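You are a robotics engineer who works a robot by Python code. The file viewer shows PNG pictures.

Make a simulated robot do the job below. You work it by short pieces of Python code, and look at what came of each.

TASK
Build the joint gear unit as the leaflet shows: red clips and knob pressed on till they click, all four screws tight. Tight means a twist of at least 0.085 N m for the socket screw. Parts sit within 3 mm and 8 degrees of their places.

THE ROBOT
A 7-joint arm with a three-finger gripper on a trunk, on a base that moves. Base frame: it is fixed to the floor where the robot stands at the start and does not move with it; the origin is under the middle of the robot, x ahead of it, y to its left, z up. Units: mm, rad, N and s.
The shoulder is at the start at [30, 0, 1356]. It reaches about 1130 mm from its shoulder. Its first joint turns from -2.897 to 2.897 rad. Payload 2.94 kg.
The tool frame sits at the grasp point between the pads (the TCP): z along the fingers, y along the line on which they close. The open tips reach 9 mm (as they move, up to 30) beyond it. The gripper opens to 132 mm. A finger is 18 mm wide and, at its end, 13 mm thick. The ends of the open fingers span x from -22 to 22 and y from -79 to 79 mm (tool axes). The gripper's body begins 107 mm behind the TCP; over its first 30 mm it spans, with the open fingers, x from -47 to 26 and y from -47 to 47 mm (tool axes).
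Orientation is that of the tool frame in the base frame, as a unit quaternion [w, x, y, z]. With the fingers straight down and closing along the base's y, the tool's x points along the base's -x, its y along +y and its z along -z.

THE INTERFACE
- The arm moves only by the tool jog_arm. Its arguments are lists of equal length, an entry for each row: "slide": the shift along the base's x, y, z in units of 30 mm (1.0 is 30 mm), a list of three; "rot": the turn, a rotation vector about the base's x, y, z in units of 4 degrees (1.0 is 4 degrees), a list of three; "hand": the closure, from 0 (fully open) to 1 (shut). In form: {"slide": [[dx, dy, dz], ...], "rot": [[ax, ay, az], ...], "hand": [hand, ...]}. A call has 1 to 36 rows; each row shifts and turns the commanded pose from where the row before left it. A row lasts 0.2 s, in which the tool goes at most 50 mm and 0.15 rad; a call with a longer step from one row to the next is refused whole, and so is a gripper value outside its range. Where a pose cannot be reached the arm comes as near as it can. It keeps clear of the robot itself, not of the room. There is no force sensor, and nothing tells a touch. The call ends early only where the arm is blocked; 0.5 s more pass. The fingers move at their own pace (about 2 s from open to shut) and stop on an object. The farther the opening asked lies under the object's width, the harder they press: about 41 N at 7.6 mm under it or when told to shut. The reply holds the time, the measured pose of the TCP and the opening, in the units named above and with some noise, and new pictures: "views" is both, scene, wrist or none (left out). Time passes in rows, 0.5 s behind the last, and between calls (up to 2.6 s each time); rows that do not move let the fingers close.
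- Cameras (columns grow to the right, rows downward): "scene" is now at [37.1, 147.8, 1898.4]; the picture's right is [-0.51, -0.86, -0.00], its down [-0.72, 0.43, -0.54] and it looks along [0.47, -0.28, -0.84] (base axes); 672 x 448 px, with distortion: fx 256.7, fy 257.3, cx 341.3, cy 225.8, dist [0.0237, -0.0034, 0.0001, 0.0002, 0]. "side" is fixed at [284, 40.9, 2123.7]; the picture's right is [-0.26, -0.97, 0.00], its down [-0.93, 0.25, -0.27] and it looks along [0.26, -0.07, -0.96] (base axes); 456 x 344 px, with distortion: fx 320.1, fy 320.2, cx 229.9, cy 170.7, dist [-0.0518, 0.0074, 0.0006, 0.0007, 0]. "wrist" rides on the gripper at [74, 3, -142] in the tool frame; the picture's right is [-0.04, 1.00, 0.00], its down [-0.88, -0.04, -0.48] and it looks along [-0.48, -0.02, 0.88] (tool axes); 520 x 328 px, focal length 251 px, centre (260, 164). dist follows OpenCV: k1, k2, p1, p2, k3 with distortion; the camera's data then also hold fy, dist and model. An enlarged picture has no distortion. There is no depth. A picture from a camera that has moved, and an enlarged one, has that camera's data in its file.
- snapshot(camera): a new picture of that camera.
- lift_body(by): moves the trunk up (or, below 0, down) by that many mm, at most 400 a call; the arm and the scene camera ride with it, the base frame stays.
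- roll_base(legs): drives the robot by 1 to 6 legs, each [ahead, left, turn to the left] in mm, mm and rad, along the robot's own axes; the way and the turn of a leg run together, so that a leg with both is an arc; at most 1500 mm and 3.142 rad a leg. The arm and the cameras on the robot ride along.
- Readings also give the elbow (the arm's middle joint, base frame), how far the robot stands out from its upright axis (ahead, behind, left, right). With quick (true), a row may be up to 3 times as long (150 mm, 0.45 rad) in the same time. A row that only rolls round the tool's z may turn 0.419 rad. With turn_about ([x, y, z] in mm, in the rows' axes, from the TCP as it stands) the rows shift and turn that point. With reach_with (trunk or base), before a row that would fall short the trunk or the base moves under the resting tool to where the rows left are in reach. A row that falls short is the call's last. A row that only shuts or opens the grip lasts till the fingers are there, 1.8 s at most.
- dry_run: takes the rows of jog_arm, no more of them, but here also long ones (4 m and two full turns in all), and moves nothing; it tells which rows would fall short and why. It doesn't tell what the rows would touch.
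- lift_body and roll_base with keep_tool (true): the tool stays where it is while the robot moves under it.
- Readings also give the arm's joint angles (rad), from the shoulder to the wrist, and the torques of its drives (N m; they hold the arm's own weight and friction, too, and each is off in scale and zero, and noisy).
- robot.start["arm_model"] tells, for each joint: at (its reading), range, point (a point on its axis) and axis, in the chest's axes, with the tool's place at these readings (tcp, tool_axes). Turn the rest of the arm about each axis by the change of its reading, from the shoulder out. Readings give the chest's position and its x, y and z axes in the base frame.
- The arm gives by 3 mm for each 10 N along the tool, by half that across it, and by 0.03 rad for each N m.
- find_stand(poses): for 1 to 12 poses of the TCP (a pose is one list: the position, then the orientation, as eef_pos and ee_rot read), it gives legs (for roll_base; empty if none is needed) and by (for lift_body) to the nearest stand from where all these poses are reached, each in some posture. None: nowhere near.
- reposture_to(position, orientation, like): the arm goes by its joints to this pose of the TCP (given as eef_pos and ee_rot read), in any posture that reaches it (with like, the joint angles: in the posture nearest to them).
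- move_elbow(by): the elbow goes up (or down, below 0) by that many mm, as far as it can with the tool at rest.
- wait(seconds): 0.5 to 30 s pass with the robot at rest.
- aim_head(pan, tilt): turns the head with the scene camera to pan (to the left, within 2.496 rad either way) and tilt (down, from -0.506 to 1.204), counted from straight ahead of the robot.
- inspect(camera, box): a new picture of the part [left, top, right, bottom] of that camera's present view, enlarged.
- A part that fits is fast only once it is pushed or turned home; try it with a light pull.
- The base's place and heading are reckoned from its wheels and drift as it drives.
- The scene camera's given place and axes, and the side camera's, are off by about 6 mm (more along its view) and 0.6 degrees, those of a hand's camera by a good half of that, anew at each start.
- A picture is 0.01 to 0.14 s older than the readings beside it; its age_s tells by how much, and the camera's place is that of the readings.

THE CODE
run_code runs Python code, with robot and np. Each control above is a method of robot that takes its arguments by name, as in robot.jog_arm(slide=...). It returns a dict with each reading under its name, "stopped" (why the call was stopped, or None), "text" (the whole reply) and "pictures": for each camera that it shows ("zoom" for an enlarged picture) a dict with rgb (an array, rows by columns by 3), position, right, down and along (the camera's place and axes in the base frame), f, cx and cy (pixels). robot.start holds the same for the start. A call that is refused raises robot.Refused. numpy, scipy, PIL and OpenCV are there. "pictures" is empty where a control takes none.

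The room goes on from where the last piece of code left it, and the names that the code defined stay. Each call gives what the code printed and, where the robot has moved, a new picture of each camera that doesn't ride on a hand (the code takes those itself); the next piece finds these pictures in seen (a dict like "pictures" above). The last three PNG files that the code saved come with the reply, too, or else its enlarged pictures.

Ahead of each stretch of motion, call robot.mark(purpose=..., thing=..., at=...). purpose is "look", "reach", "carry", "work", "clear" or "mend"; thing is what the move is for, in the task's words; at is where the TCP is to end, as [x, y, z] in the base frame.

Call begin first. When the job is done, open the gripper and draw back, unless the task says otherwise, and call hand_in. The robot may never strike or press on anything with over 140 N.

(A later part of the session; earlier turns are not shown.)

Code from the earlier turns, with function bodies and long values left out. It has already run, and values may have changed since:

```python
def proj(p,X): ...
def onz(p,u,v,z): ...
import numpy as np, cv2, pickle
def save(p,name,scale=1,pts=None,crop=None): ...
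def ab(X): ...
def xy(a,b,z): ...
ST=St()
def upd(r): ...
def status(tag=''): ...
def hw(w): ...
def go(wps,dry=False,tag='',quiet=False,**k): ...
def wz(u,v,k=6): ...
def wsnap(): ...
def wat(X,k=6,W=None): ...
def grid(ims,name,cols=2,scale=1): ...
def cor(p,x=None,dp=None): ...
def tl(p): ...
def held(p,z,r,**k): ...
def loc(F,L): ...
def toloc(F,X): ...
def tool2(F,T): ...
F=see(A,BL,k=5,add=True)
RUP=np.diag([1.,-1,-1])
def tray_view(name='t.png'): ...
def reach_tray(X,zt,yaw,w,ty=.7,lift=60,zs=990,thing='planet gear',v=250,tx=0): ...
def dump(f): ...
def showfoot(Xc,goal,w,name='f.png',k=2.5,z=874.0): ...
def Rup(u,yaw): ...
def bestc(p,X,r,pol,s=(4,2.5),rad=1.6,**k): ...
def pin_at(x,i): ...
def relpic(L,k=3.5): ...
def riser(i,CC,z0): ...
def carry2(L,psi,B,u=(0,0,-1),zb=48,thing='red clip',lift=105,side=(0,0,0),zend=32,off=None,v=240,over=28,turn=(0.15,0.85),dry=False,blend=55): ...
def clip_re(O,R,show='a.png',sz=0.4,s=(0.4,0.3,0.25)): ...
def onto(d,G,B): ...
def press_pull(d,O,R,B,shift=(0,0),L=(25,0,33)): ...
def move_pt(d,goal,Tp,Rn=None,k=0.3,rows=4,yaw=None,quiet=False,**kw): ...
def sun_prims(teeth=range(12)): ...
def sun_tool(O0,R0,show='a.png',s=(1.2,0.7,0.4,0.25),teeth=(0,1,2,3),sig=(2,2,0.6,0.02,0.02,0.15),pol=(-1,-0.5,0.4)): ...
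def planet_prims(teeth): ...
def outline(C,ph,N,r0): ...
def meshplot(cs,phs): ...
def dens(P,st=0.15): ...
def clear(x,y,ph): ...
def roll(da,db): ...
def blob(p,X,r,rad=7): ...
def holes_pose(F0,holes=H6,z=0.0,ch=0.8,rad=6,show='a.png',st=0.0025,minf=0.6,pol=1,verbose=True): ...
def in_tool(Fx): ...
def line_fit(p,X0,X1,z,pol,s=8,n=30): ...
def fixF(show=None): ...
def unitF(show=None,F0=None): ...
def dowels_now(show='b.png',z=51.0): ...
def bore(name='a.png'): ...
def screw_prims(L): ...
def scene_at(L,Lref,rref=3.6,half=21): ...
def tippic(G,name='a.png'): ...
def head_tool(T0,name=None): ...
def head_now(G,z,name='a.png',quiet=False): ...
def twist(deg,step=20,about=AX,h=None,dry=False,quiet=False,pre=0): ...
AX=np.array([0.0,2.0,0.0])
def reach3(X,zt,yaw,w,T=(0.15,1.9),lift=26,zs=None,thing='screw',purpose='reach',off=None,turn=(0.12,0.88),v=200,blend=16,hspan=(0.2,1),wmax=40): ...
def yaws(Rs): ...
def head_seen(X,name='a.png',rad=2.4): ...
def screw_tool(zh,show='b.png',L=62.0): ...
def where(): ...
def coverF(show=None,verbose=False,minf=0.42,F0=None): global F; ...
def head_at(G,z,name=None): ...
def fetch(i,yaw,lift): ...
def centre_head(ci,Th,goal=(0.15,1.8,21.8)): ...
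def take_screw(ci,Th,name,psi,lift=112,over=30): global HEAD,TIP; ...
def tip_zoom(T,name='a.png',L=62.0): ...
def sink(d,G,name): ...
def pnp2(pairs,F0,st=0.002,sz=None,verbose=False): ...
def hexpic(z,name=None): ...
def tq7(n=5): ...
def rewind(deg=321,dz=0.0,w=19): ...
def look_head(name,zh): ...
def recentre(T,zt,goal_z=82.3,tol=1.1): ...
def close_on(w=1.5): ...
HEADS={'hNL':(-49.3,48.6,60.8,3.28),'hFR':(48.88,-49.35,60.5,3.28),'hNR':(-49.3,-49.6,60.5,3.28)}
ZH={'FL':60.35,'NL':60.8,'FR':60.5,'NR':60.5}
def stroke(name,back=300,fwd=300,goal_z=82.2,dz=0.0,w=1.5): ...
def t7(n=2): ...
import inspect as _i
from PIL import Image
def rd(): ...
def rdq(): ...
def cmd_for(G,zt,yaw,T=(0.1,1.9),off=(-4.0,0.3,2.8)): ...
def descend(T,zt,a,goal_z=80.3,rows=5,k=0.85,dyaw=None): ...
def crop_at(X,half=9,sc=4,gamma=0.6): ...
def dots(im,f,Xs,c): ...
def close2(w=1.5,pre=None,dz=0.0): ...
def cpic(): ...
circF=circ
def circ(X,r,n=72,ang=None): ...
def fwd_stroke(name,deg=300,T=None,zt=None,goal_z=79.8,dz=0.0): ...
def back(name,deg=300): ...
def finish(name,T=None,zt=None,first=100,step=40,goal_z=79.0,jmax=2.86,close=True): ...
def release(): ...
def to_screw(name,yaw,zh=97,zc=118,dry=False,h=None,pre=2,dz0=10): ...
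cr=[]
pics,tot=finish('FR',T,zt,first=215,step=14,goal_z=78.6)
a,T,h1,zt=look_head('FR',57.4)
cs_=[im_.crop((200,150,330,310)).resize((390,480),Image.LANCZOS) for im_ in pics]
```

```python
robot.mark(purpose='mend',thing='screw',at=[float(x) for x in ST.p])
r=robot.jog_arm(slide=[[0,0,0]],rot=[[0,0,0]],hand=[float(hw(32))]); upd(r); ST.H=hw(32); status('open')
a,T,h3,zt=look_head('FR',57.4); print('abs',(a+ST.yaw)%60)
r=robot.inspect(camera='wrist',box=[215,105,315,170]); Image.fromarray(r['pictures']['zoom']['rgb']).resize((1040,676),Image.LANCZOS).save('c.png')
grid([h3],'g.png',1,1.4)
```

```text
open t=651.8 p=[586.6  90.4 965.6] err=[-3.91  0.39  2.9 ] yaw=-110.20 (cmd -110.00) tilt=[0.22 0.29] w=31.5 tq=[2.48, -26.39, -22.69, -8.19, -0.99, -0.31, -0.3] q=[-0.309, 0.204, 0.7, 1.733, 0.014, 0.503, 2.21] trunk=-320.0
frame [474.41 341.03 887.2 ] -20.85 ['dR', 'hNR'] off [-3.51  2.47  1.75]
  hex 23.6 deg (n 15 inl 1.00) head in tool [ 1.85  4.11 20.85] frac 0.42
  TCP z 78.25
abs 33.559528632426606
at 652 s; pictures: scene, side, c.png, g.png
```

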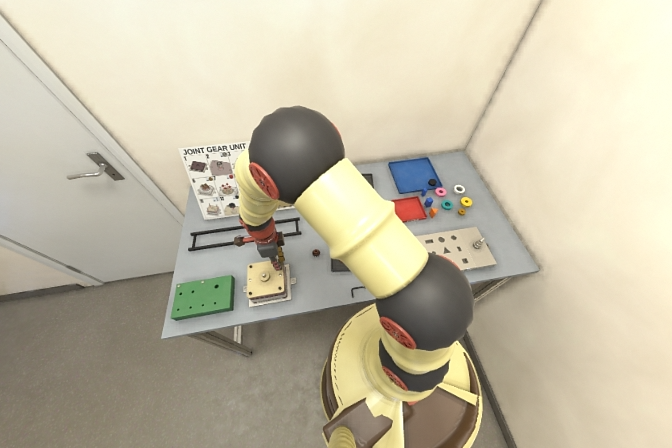

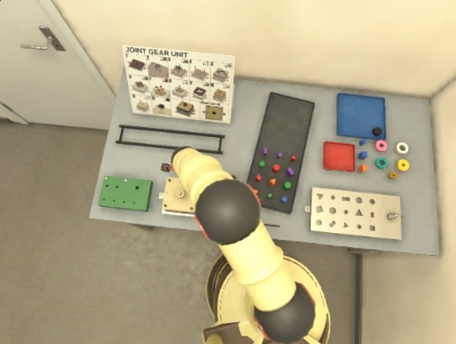

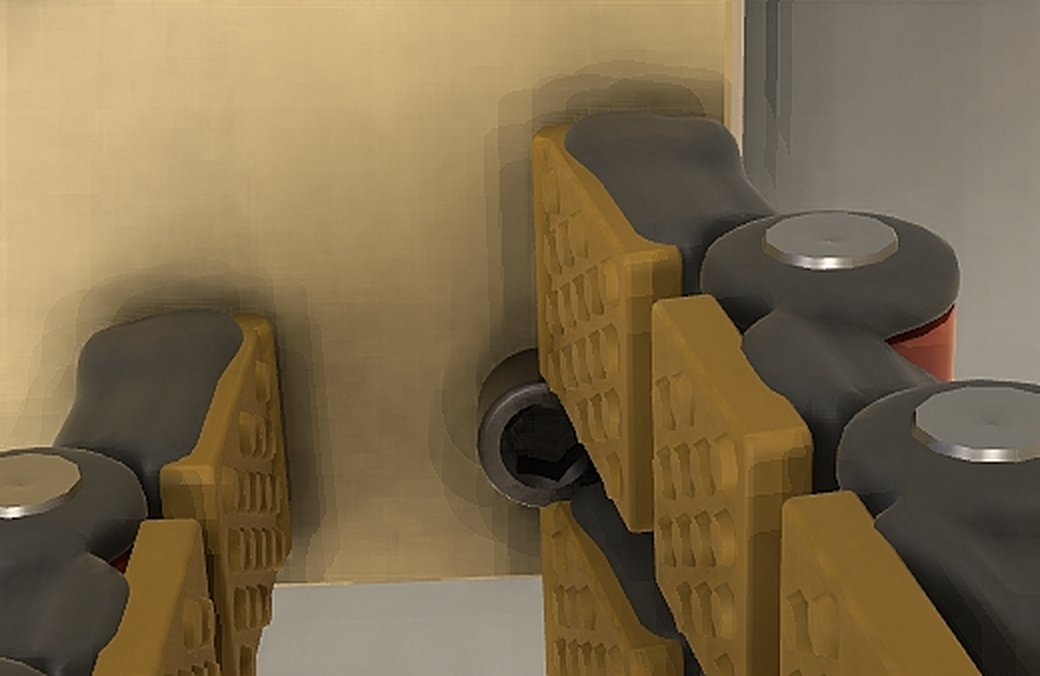

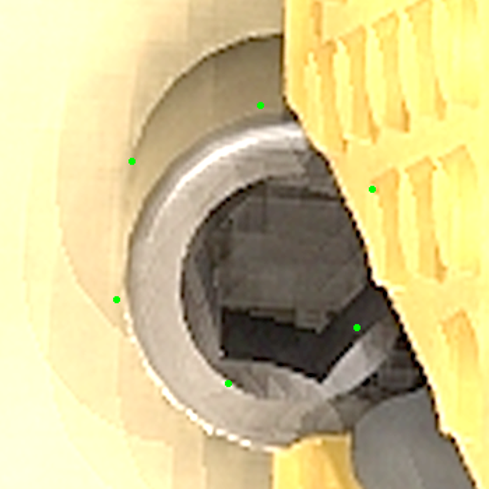

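```python
go([ST.C+np.array([0,0,7.0])],minrows=2,R=ST.CR)
a,T,h3,zt=look_head('FR',57.4); print('abs',(a+ST.yaw)%60)
r=robot.inspect(camera='wrist',box=[215,105,315,170]); Image.fromarray(r['pictures']['zoom']['rgb']).resize((1040,676),Image.LANCZOS).save('c.png')
grid([h3],'g.png',1,1.4)
```

```text
t=652.6 p=[584.9  90.9 965.1] err=[-5.61  0.89 -4.6 ] yaw=-110.11 (cmd -110.00) tilt=[0.31 0.36] w=31.5 tq=[4.73, -31.79, -26.39, -9.41, -1.55, 0.23, -0.21] q=[-0.309, 0.195, 0.702, 1.742, 0.021, 0.501, 2.203] trunk=-320.0
frame [474.66 341.08 886.99] -20.86 ['dR', 'hNR'] off [-5.22  3.44 -4.58]
  hex 51.8 deg (n 11 inl 0.91) head in tool [-0.16  3.55 21.52] frac 0.36
  TCP z 78.92
abs 1.7683507615584162
at 653 s; pictures: scene, side, c.png, g.png
```

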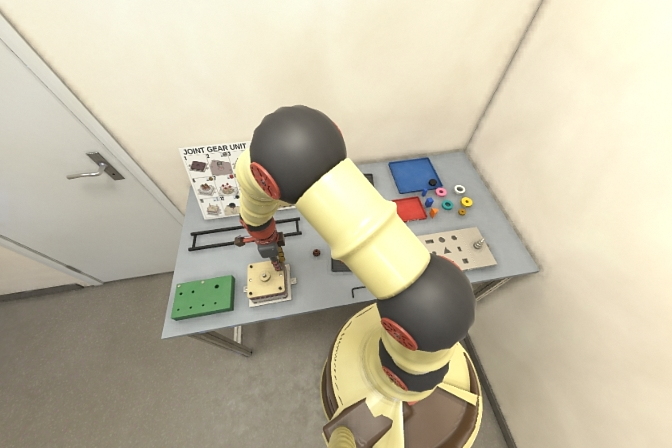

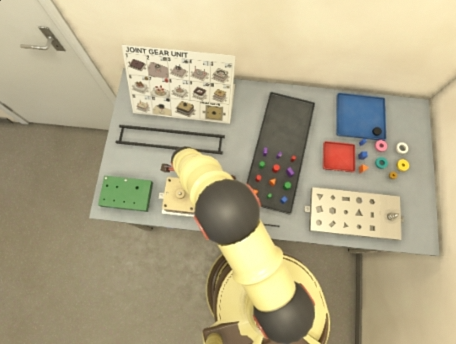

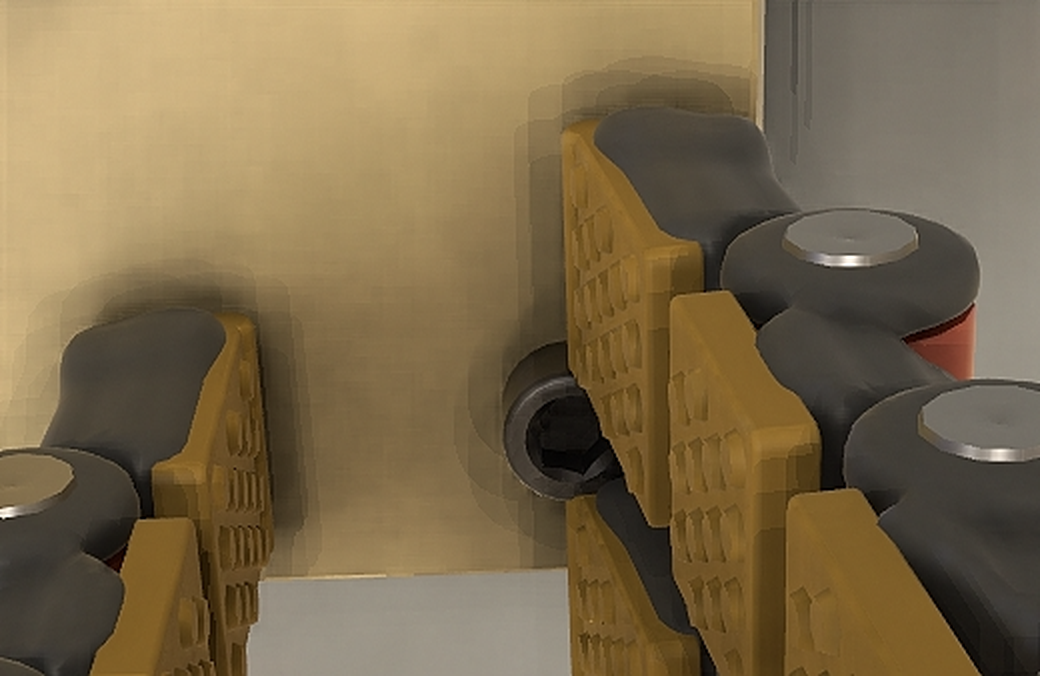

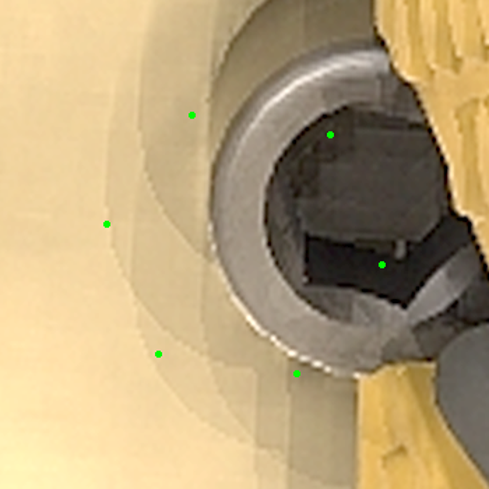

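```python
twist(-11,6,about=np.array([0,3.0,0]))
a,T,h3,zt=look_head('FR',57.4); print('abs',(a+ST.yaw)%60)
r=robot.inspect(camera='wrist',box=[215,105,315,170]); Image.fromarray(r['pictures']['zoom']['rgb']).resize((1040,676),Image.LANCZOS).save('c.png')
grid([h3],'g.png',1,1.4)
```

```text
t=653.5 p=[587.6  90.9 966.5] err=[-3.16  0.37 -3.2 ] yaw=-120.77 (cmd -121.00) tilt=[0.33 0.58] w=31.5 tq=[4.6, -31.66, -26.85, -8.78, -1.61, 0.53, -0.23] q=[-0.307, 0.201, 0.698, 1.735, 0.024, 0.51, 2.386] trunk=-320.0
frame [474.38 341.05 886.28] -20.76 ['hNR', 'hNL'] off [-3.06  2.59 -3.83]
  hex 46.3 deg (n 17 inl 0.82) head in tool [-2.77  4.06 22.27] frac 0.39
  TCP z 79.67
abs 45.274348729170285
at 653 s; pictures: scene, side, c.png, g.png
```

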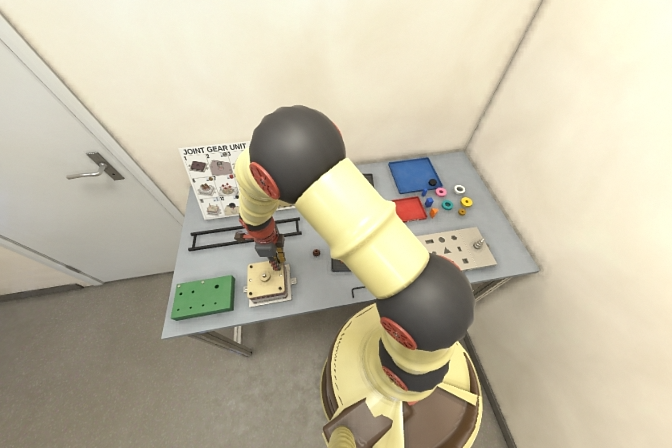

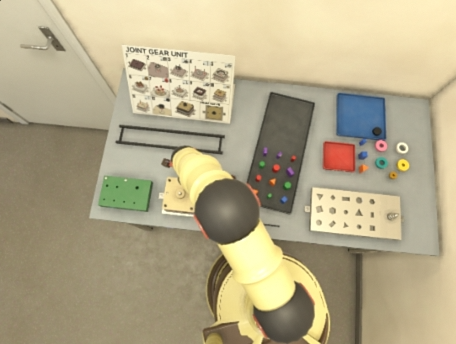

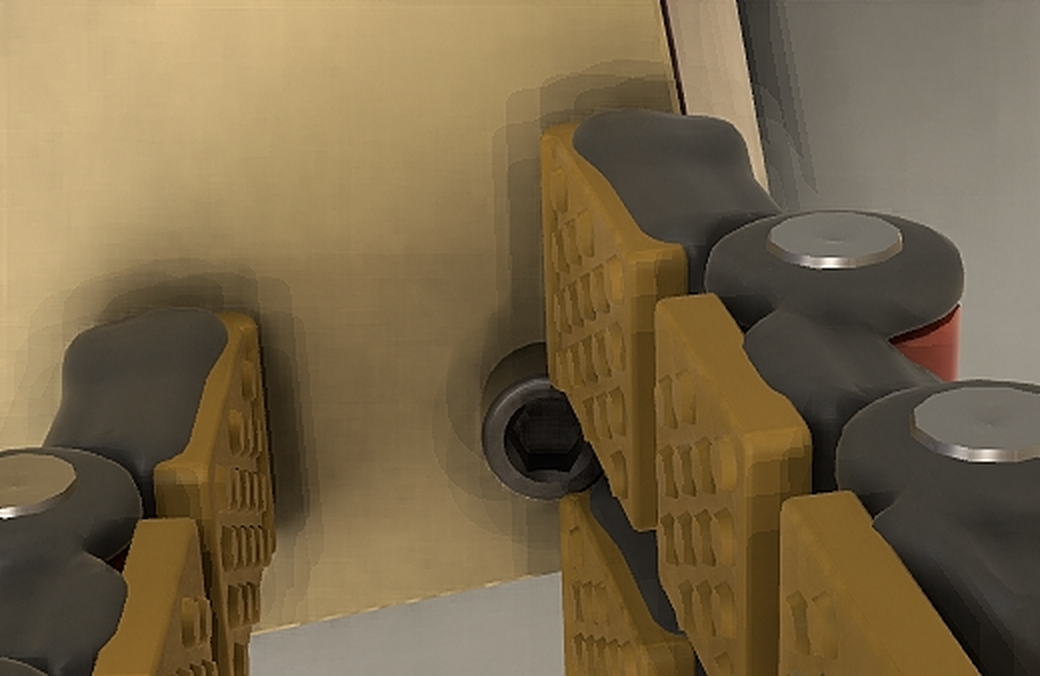

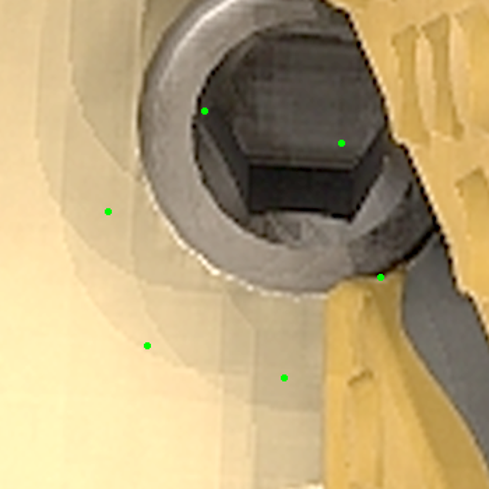

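```python
r=robot.jog_arm(slide=[[0,0,0],[0,0,3/30]],rot=[[0,0,0]]*2,hand=[float(hw(44))]*2); upd(r); ST.H=hw(44); ST.C=ST.C+np.array([0,0,3.0]); status('open')
a,T,h3,zt=look_head('FR',57.4); print('abs',(a+ST.yaw)%60)
r=robot.inspect(camera='wrist',box=[215,105,315,170]); Image.fromarray(r['pictures']['zoom']['rgb']).resize((1040,676),Image.LANCZOS).save('c.png')
grid([h3],'g.png',1,1.4)
```

```text
open t=654.9 p=[587.1  86.3 975.3] err=[-3.66 -4.23  2.6 ] yaw=-120.92 (cmd -121.00) tilt=[0.65 0.24] w=43.6 tq=[-1.24, -25.14, -22.03, -8.06, 0.15, 0.05, -0.38] q=[-0.304, 0.188, 0.693, 1.74, 0.019, 0.518, 2.388] trunk=-320.0
frame [474.06 341.31 887.36] -20.68 ['dR', 'hNR', 'hNL'] off [-4.91 -2.83  0.98]
  hex 31.4 deg (n 17 inl 0.94) head in tool [ 1.76  3.53 30.08] frac 0.43
  TCP z 87.48
abs 30.416595463859892
at 655 s; pictures: scene, side, c.png, g.png
```

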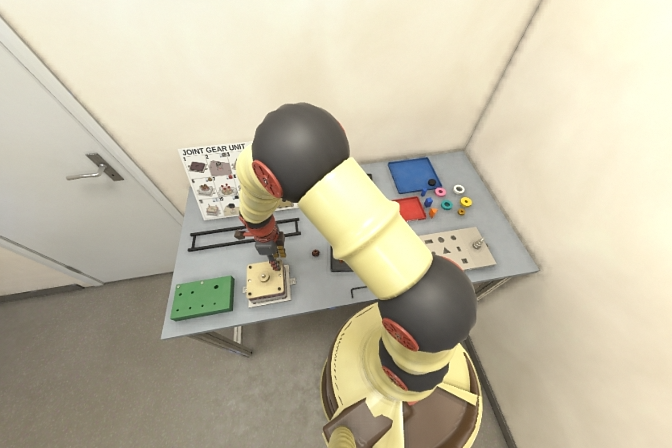

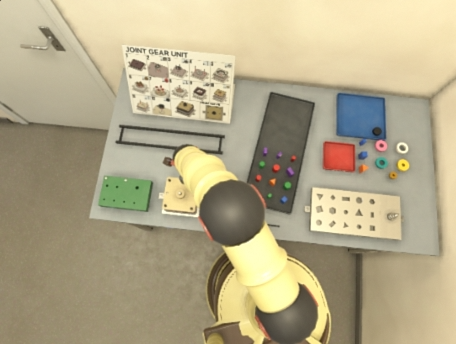

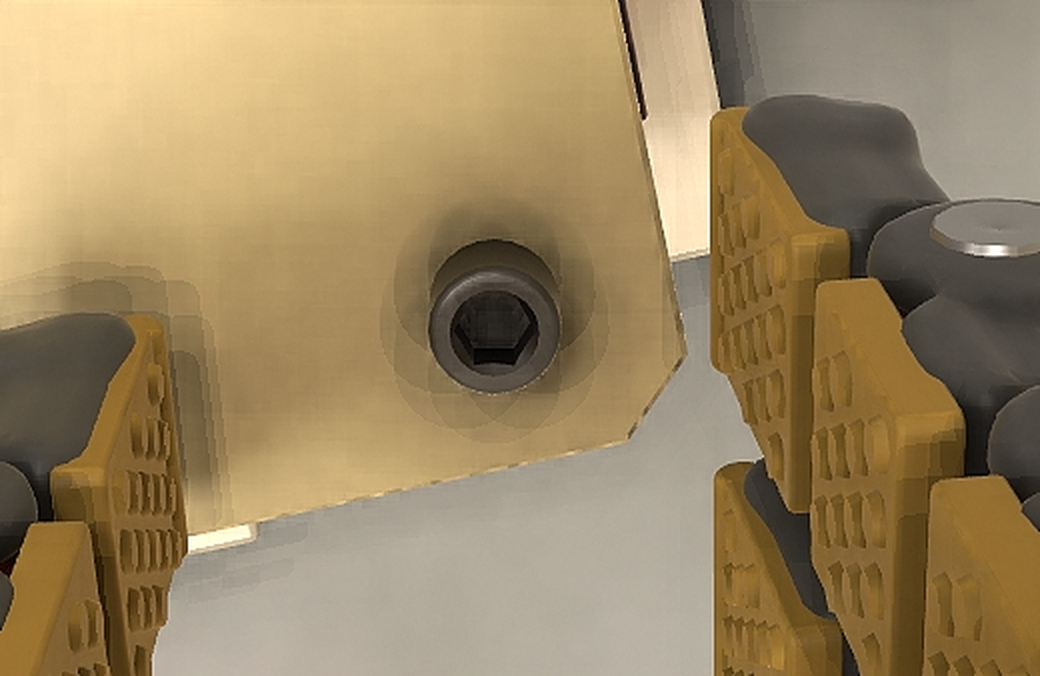

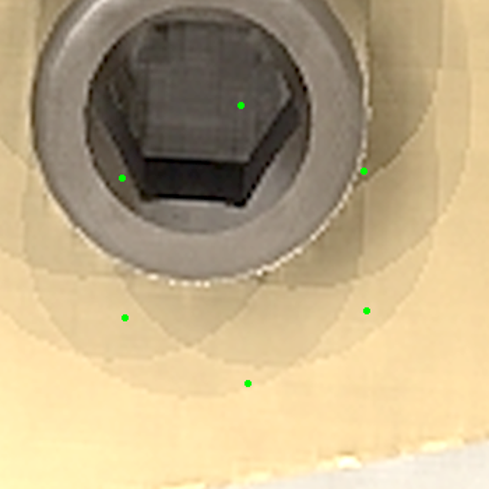

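```python
def hexpic2(z,xy0=(0,1.7),rad=2.4):
    W_=tl(wsnap())
    p=tl(wz(*proj(W_,np.array([xy0[0],xy0[1],z]))[0],6)); q=dict(p)
    for key in ('position','right','down','along'): q[key]=RUP@p[key]
    c=bestc(q,RUP@np.array([xy0[0],xy0[1],z]),3.28,1,rad=rad,s=(3,2.5))
    return RUP@c['X'],c['frac']
coverF(); zt=tool2(F,(0,0,0))[2]
print(zt,hexpic2(zt-57.4,(2,2),4.0))
a,T,h3,zt=look_head('FR',57.4); print('abs',(a+ST.yaw)%60)
r=robot.inspect(camera='wrist',box=[215,105,315,170]); Image.fromarray(r['pictures']['zoom']['rgb']).resize((1040,676),Image.LANCZOS).save('c.png')
grid([h3],'g.png',1,1.4)
```

```text
frame [474.07 341.31 887.36] -20.68 ['dR', 'hNR', 'hNL'] off [-4.92 -2.83  0.97]
87.47462528675382 (array([ 5.46,  2.18, 30.07]), np.float64(1.0))
frame [474.08 341.31 887.37] -20.68 ['dR', 'hNR', 'hNL'] off [-4.92 -2.82  0.97]
  hex 2.0 deg (n 22 inl 0.91) head in tool [ 1.77  3.51 30.07] frac 0.39
  TCP z 87.47
abs 0.9824076160240907
at 655 s; pictures: c.png, g.png
```

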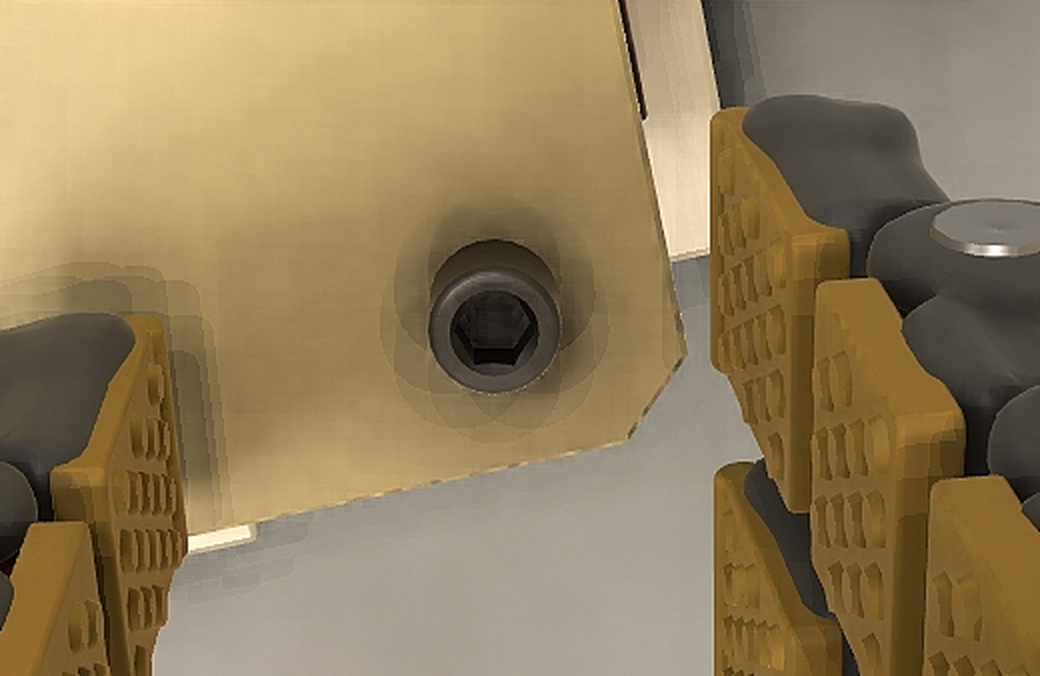

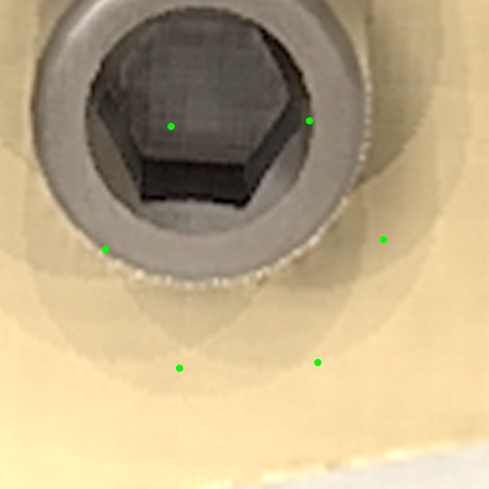

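```python
robot.mark(purpose='reach',thing='screw',at=[590.0,89.0,963.5])
go([np.array([590.3,89.4,961.0])],yaw=-93,minrows=5,h=hw(19),hspan=(0,1))
a,T,h3,zt=look_head('FR',57.4); print('abs',(a+ST.yaw)%60)
r=robot.inspect(camera='wrist',box=[215,105,315,170]); Image.fromarray(r['pictures']['zoom']['rgb']).resize((1040,676),Image.LANCZOS).save('c.png')
grid([h3],'g.png',1,1.4)
```

```text
t=656.3 p=[588.8  88.3 965.2] err=[-1.5 -1.1  4.2] yaw=-92.75 (cmd -93.00) tilt=[0.08 0.08] w=19.2 tq=[0.33, -22.31, -19.41, -6.3, -0.28, -0.12, -0.39] q=[-0.309, 0.208, 0.7, 1.731, 0.005, 0.499, 1.911] trunk=-320.0
frame [474.13 340.9  887.51] -20.87 ['dR', 'hNR'] off [-2.25  0.03  2.73]
  hex 23.7 deg (n 32 inl 0.91) head in tool [ 1.71  3.43 20.13] frac 0.89
  TCP z 77.53
abs 50.66827032294569
at 656 s; pictures: scene, side, c.png, g.png
```

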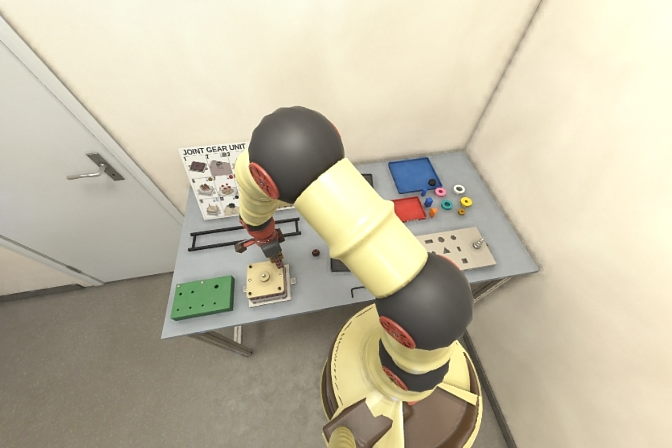

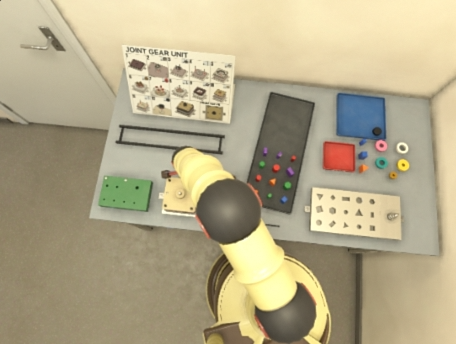

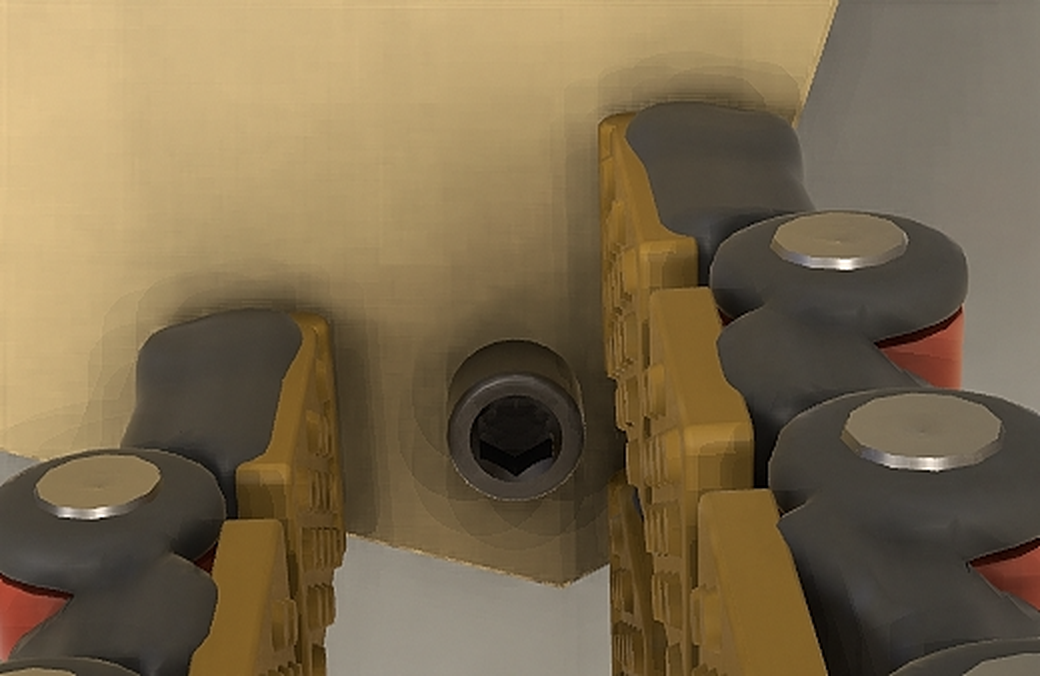

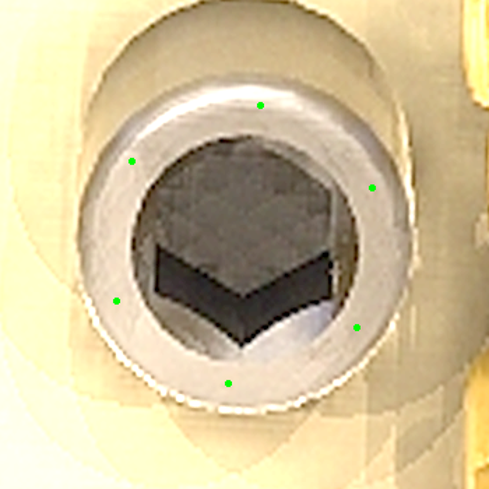

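```python
robot.mark(purpose='work',thing='screw',at=[float(x) for x in ST.p])
close2(1.5,pre=0.6*(ST.CR@np.array([1.6,1.5,0]))+np.array([0,0,1.3]))
ps=[cpic()]
for i in range(2):
    twist(-5,5,about=AX); ps.append(cpic())
print(t7(1))
grid([im_.crop((200,150,330,310)).resize((390,480),Image.LANCZOS) for im_ in ps],'g.png',3,1.0)
```

```text
closed t=657.6 p=[590.5  89.7 963.9] err=[-0.75 -0.61  1.6 ] yaw=-93.08 (cmd -93.00) tilt=[-0.08 -0.08] w=5.2 tq=[-1.7, -25.73, -20.21, -4.88, 0.09, 0.94, -0.17] q=[-0.311, 0.206, 0.7, 1.731, 0.002, 0.496, 1.923] trunk=-320.0
 t=658.2 p=[590.4  89.8 964. ] err=[-0.87 -0.69  1.7 ] yaw=-97.29 (cmd -98.00) tilt=[-0.01 -0.16] w=5.1 tq=[-0.65, -25.75, -21.24, -5.63, 0.23, 0.68, -0.13] q=[-0.312, 0.206, 0.7, 1.731, 0.0, 0.496, 2.002] trunk=-320.0
 t=658.7 p=[590.3  89.8 964.2] err=[-1.   -0.86  1.9 ] yaw=-102.34 (cmd -103.00) tilt=[ 0.04 -0.41] w=5.2 tq=[-0.89, -25.36, -20.8, -6.19, 0.26, 0.94, -0.05] q=[-0.312, 0.204, 0.702, 1.733, 0.0, 0.49, 2.087] trunk=-320.0
[-0.05 -0.15]
at 659 s; pictures: scene, side, g.png
```

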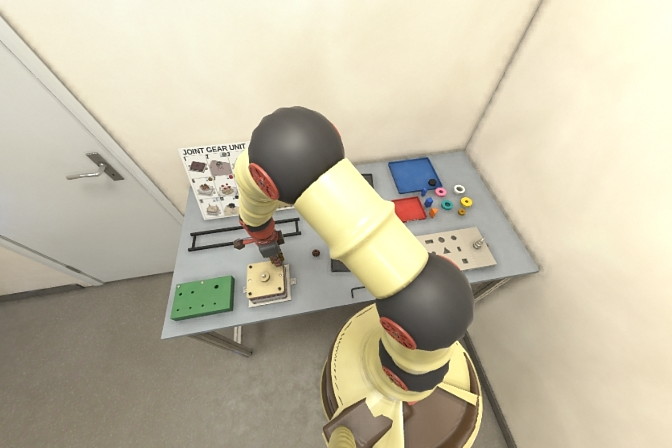

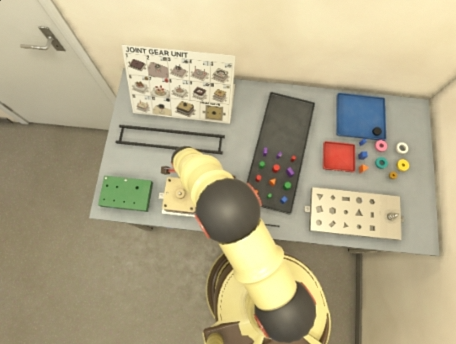

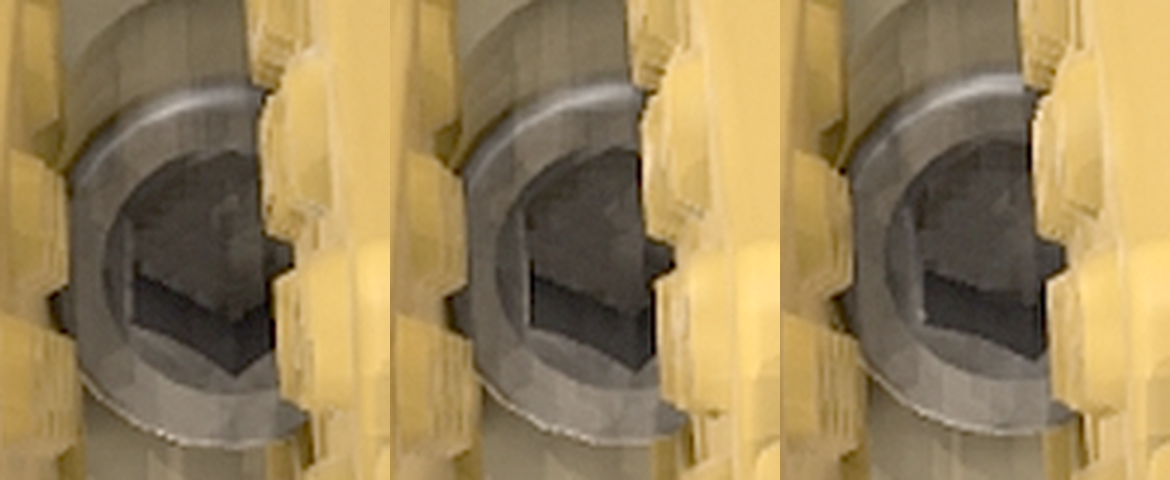

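```python
go([ST.C+np.array([0,0,2.5])],minrows=1,R=ST.CR)
ps.append(cpic())
print(t7(3),ST.r['grip_width'],ST.r['joint torques'])
ps.append(cpic())
grid([im_.crop((200,150,330,310)).resize((390,480),Image.LANCZOS) for im_ in ps[-3:]],'g.png',3,1.0)
```

```text
t=659.5 p=[590.4  89.8 964.3] err=[-0.9  -0.86 -0.5 ] yaw=-102.50 (cmd -103.00) tilt=[ 0.05 -0.25] w=5.2 tq=[-2.34, -27.23, -23.16, -7.21, 0.48, 0.89, -0.17] q=[-0.312, 0.202, 0.702, 1.735, -0.002, 0.492, 2.094] trunk=-320.0
[-0.17 -0.19 -0.15 -0.19] 5.2 [-2.17, -27.99, -22.41, -6.87, 0.58, 0.93, -0.19]
at 661 s; pictures: scene, side, g.png
```

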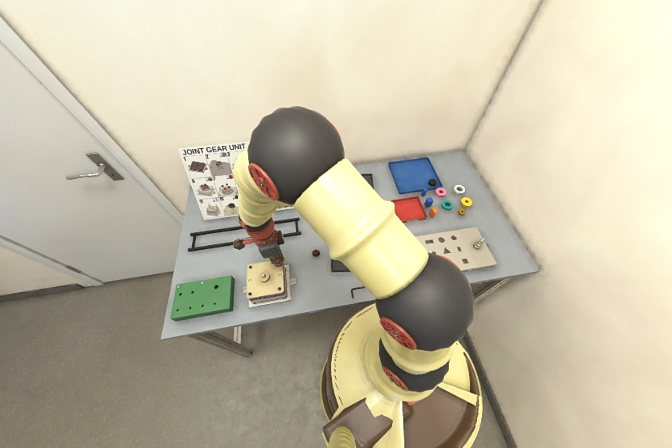

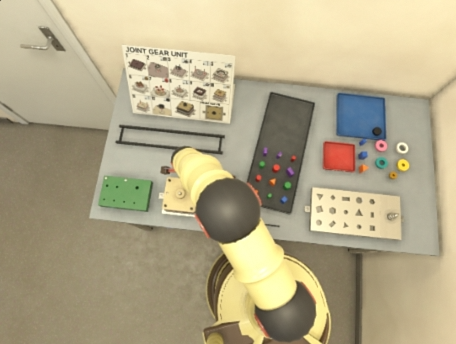

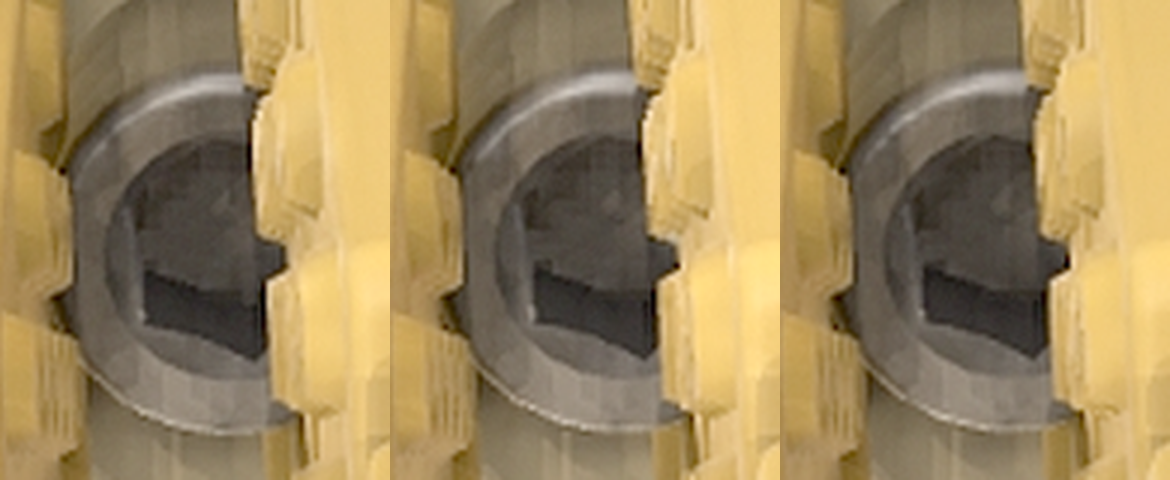

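```python
robot.mark(purpose='clear',thing='screw',at=[float(x) for x in ST.p+np.array([0,0,2])])
r=robot.jog_arm(slide=[[0,0,0]],rot=[[0,0,0]],hand=[float(hw(30))]); upd(r); ST.H=hw(30); status('open')
ZH['FR']=57.4; HEADS['hFR']=(48.9,-49.1,57.4,3.28)
a,T,h3,zt=look_head('FR',57.4); print('abs',(a+ST.yaw)%60)
r=robot.inspect(camera='wrist',box=[215,105,315,170]); Image.fromarray(r['pictures']['zoom']['rgb']).resize((1040,676),Image.LANCZOS).save('c.png')
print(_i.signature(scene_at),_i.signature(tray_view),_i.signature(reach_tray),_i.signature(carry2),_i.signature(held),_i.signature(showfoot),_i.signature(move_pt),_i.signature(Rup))
dump(reach_tray)
```

```text
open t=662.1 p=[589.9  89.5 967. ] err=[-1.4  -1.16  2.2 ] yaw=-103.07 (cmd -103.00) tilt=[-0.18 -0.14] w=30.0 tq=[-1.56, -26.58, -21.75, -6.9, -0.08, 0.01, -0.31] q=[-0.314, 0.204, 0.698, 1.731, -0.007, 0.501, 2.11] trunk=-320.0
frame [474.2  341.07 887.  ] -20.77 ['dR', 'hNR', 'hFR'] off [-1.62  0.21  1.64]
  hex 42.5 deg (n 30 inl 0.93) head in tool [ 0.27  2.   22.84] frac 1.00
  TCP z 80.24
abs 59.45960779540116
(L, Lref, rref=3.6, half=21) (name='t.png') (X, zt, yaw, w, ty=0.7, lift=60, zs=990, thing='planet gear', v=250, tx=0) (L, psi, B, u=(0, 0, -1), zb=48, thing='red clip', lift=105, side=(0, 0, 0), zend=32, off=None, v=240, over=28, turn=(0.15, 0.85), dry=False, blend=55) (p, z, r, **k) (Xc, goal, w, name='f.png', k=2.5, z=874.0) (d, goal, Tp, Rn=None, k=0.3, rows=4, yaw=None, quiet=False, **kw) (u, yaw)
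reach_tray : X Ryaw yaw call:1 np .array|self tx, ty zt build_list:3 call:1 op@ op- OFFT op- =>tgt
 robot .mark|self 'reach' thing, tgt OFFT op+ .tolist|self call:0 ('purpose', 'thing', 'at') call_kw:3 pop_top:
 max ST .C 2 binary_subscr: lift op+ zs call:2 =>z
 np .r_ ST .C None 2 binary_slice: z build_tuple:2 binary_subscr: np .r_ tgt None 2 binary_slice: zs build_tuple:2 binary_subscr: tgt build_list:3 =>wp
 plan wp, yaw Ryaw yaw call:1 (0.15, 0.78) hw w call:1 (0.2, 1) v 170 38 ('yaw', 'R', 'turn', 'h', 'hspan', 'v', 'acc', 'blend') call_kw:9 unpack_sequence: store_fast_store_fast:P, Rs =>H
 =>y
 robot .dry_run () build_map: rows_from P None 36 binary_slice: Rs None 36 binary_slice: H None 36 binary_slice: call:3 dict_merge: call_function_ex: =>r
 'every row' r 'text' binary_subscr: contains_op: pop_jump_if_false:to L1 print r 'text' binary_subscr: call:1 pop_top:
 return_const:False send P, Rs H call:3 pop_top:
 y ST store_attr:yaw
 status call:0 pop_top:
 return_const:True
at 662 s; pictures: scene, side, c.png
```

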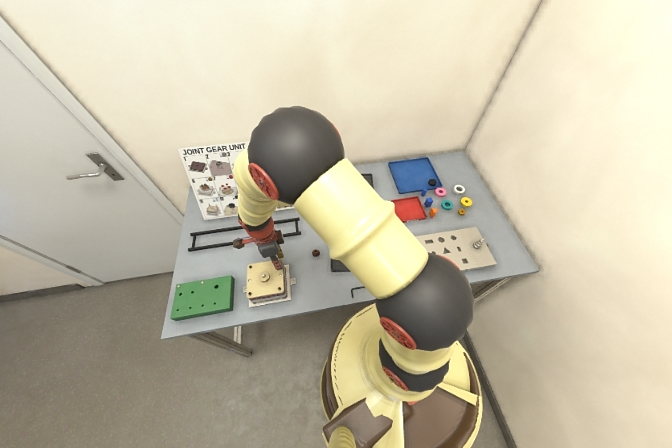

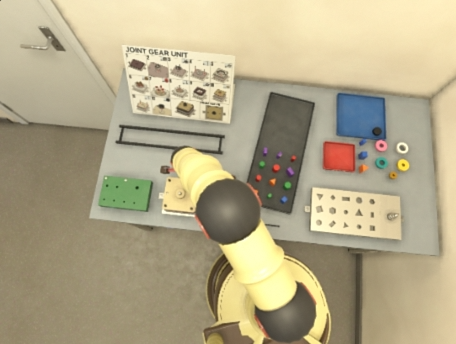

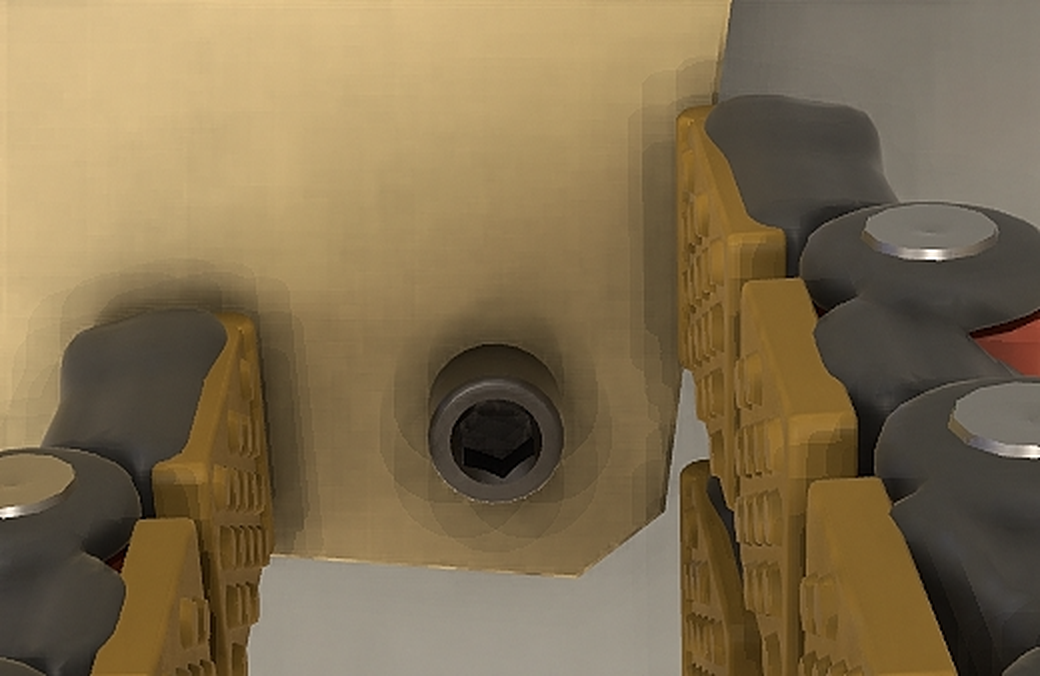

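```python
r=robot.inspect(camera='scene',box=[412,168,454,196]); ps_=r['pictures']['zoom']; Image.fromarray(ps_['rgb']).resize((1008,672),Image.LANCZOS).save('b.png')
r=robot.inspect(camera='side',box=[356,117,398,149]); pd_=r['pictures']['zoom']; Image.fromarray(pd_['rgb']).resize((912,688),Image.LANCZOS).save('c.png')
KX=xy(841.6,-435.4,882)
print(KX, proj(ps_,KX)*1.5, proj(pd_,KX)*2, ps_['rgb'].shape,pd_['rgb'].shape)
dump(tray_view); dump(showfoot)
```

```text
[ 634.6  -703.67  882.  ] [[444.8  334.01]] [[495.89 296.  ]] (448, 672, 3) (347, 456, 3)
tray_view : robot .snapshot|self 'scene' ('camera',) call_kw:1 'pictures' binary_subscr: 'scene' binary_subscr: =>sc
 proj sc xy 900 -355 880 call:3 call:2 0 binary_subscr: unpack_sequence: store_fast_store_fast:u, v zoom 'scene' int u 45 op- call:1 int v 30 op- call:1 int u 45 op+ call:1 int v 30 op+ call:1 build_list:4 call:2 =>p
 save p, name 1.2 call:3 pop_top:
 p return_value: 

showfoot : cor wat np .r_ Xc None 2 binary_slice: z build_tuple:2 binary_subscr: k call:2 call:1 store_fast_load_fast:p, p 'Rt' binary_subscr: =>R
 Xc, R np .array|self goal 0 binary_subscr: goal 1 binary_subscr: 0 build_list:3 call:1 op@ op- =>P
 save p, name 2 proj p foot P, R w, z call:4 call:2 'yellow' build_tuple:2 proj p foot P, R 15 z call:4 call:2 'lime' build_tuple:2 build_list:2 ('pts',) call_kw:4 pop_top:
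 return_const:None
at 662 s; pictures: b.png, c.png
```

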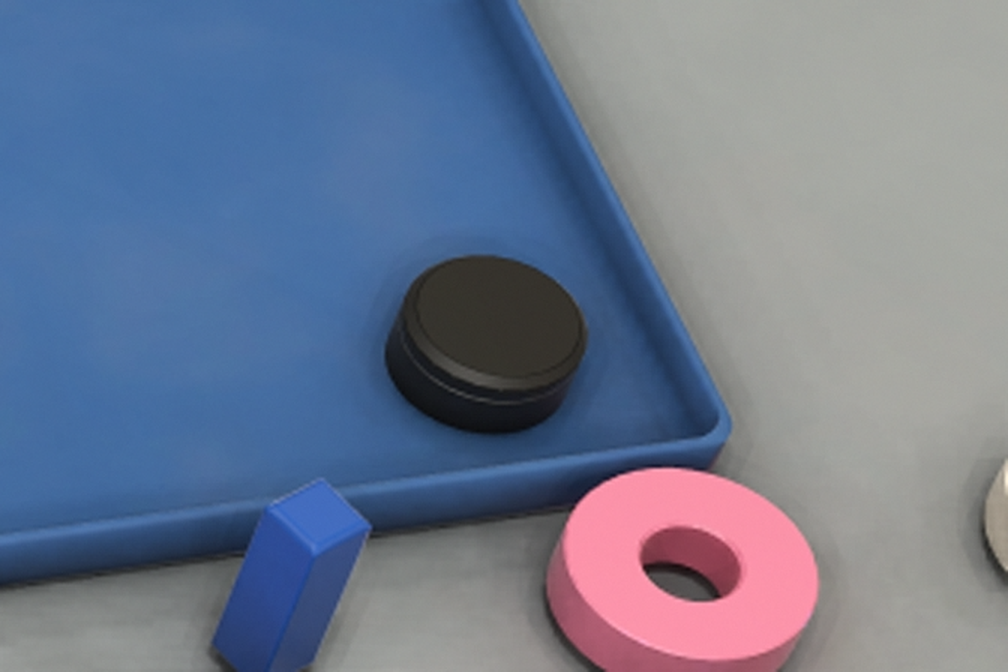

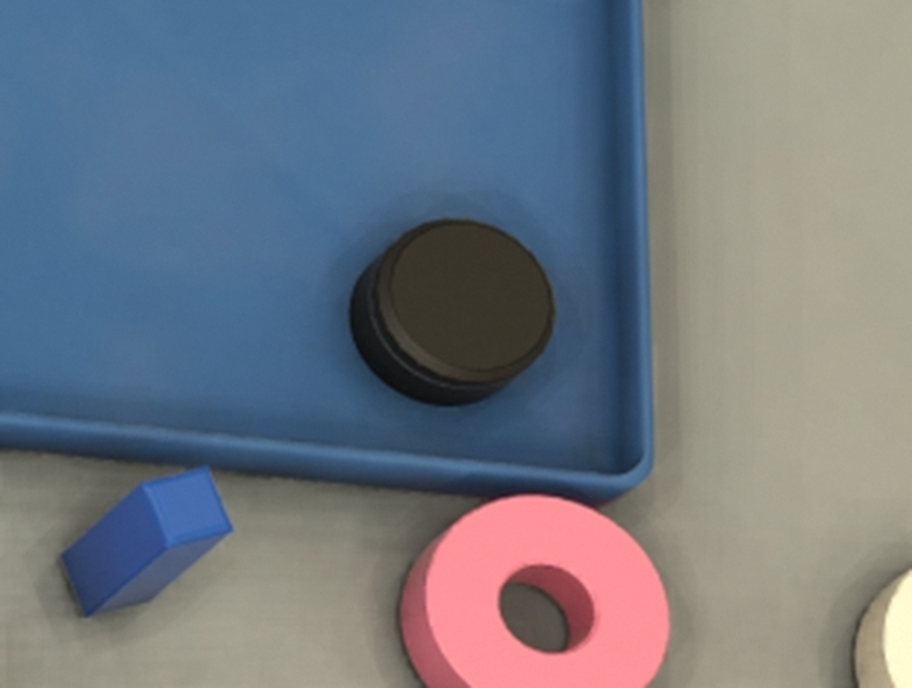

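```python
def S(u,v,z): return ab(onz(pd_,np.array([u/2,v/2]),z))
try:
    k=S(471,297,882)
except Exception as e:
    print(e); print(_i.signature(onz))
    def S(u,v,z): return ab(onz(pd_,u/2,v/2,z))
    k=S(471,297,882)
print('knob',k)
for nm,uv in dict(near1=(10,412),near2=(600,470),right1=(632,10),right2=(643,440),peg=(186,508),ring=(546,607)).items():
    print(nm,(S(*uv,874.5 if nm not in('peg','ring') else (909 if nm=='peg' else 880))-k).round(1))
coverF()
W=cor(wsnap()); X=loc(F,(0.5,-0.45,76.7)); print(proj(W,X)); save(W,'a.png',2,pts=[(proj(W,X),'red')])
```

```text
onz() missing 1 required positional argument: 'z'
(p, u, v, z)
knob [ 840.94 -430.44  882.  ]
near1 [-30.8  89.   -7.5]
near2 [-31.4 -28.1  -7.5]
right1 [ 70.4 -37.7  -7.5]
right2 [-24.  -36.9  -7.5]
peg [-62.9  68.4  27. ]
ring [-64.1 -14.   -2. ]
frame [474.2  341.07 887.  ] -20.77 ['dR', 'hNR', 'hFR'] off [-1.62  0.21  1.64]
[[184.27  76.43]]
at 662 s; pictures: a.png
```

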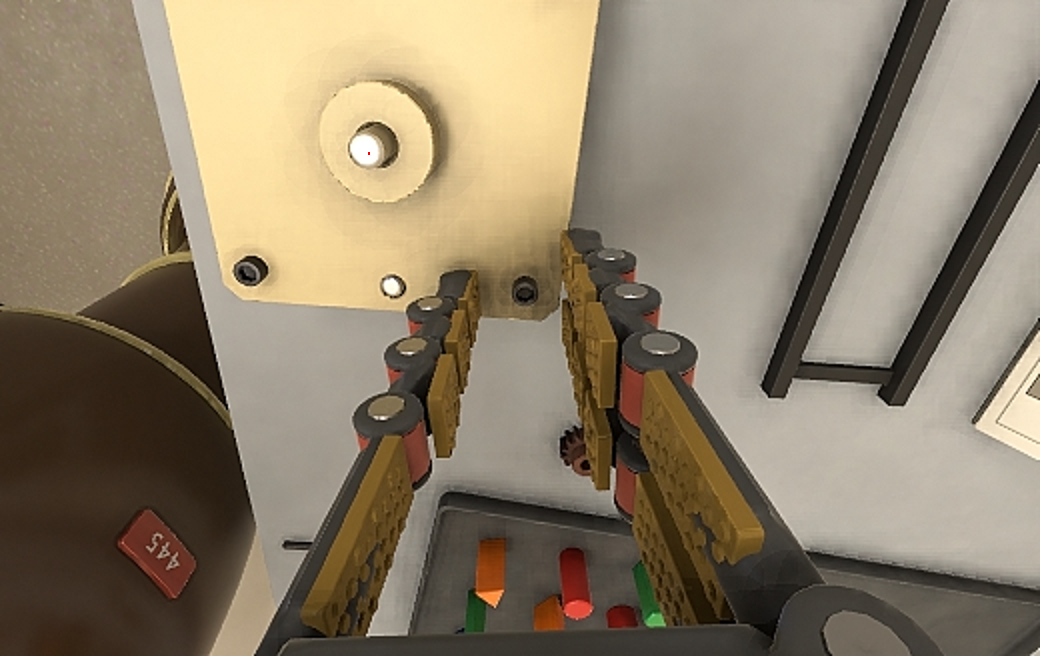

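```python
X=loc(F,(0.3,-0.3,71)); p=cor(wat(X,6))
def show(p,items,name,sc=2):
    save(p,name,sc,pts=[(proj(p,Xs),c) for Xs,c in items])
cb=bestc(p,loc(F,(0,0,65.8)),16.8,-1,rad=1.5,s=(3,2)); 
for pol in (1,-1):
    cb=bestc(p,loc(F,(0,0,65.8)),16.8,pol,rad=1.5,s=(3,2)); print('boss',pol,toloc(F,cb['X']).round(2),cb['frac'])
    c=bestc(p,loc(F,(0.5,-0.45,76.7)),5.0,pol,rad=1.5,s=(3,2)); print('shaft',pol,toloc(F,c['X']).round(2),c['frac'])
show(p,[(circF((0,0),65.8,16.8),'lime'),(circF((0.5,-0.45),76.7,5),'red'),(circF((0,0),65.8,6),'cyan')],'a.png')
```

```text
boss 1 [-0.18 -0.1  65.8 ] 0.18055555555555555
shaft 1 [-0.2   0.03 76.7 ] 0.625
boss -1 [ 0.13  0.15 65.8 ] 0.5277777777777778
shaft -1 [ 0.33  0.38 76.7 ] 0.4027777777777778
at 662 s; pictures: a.png
```

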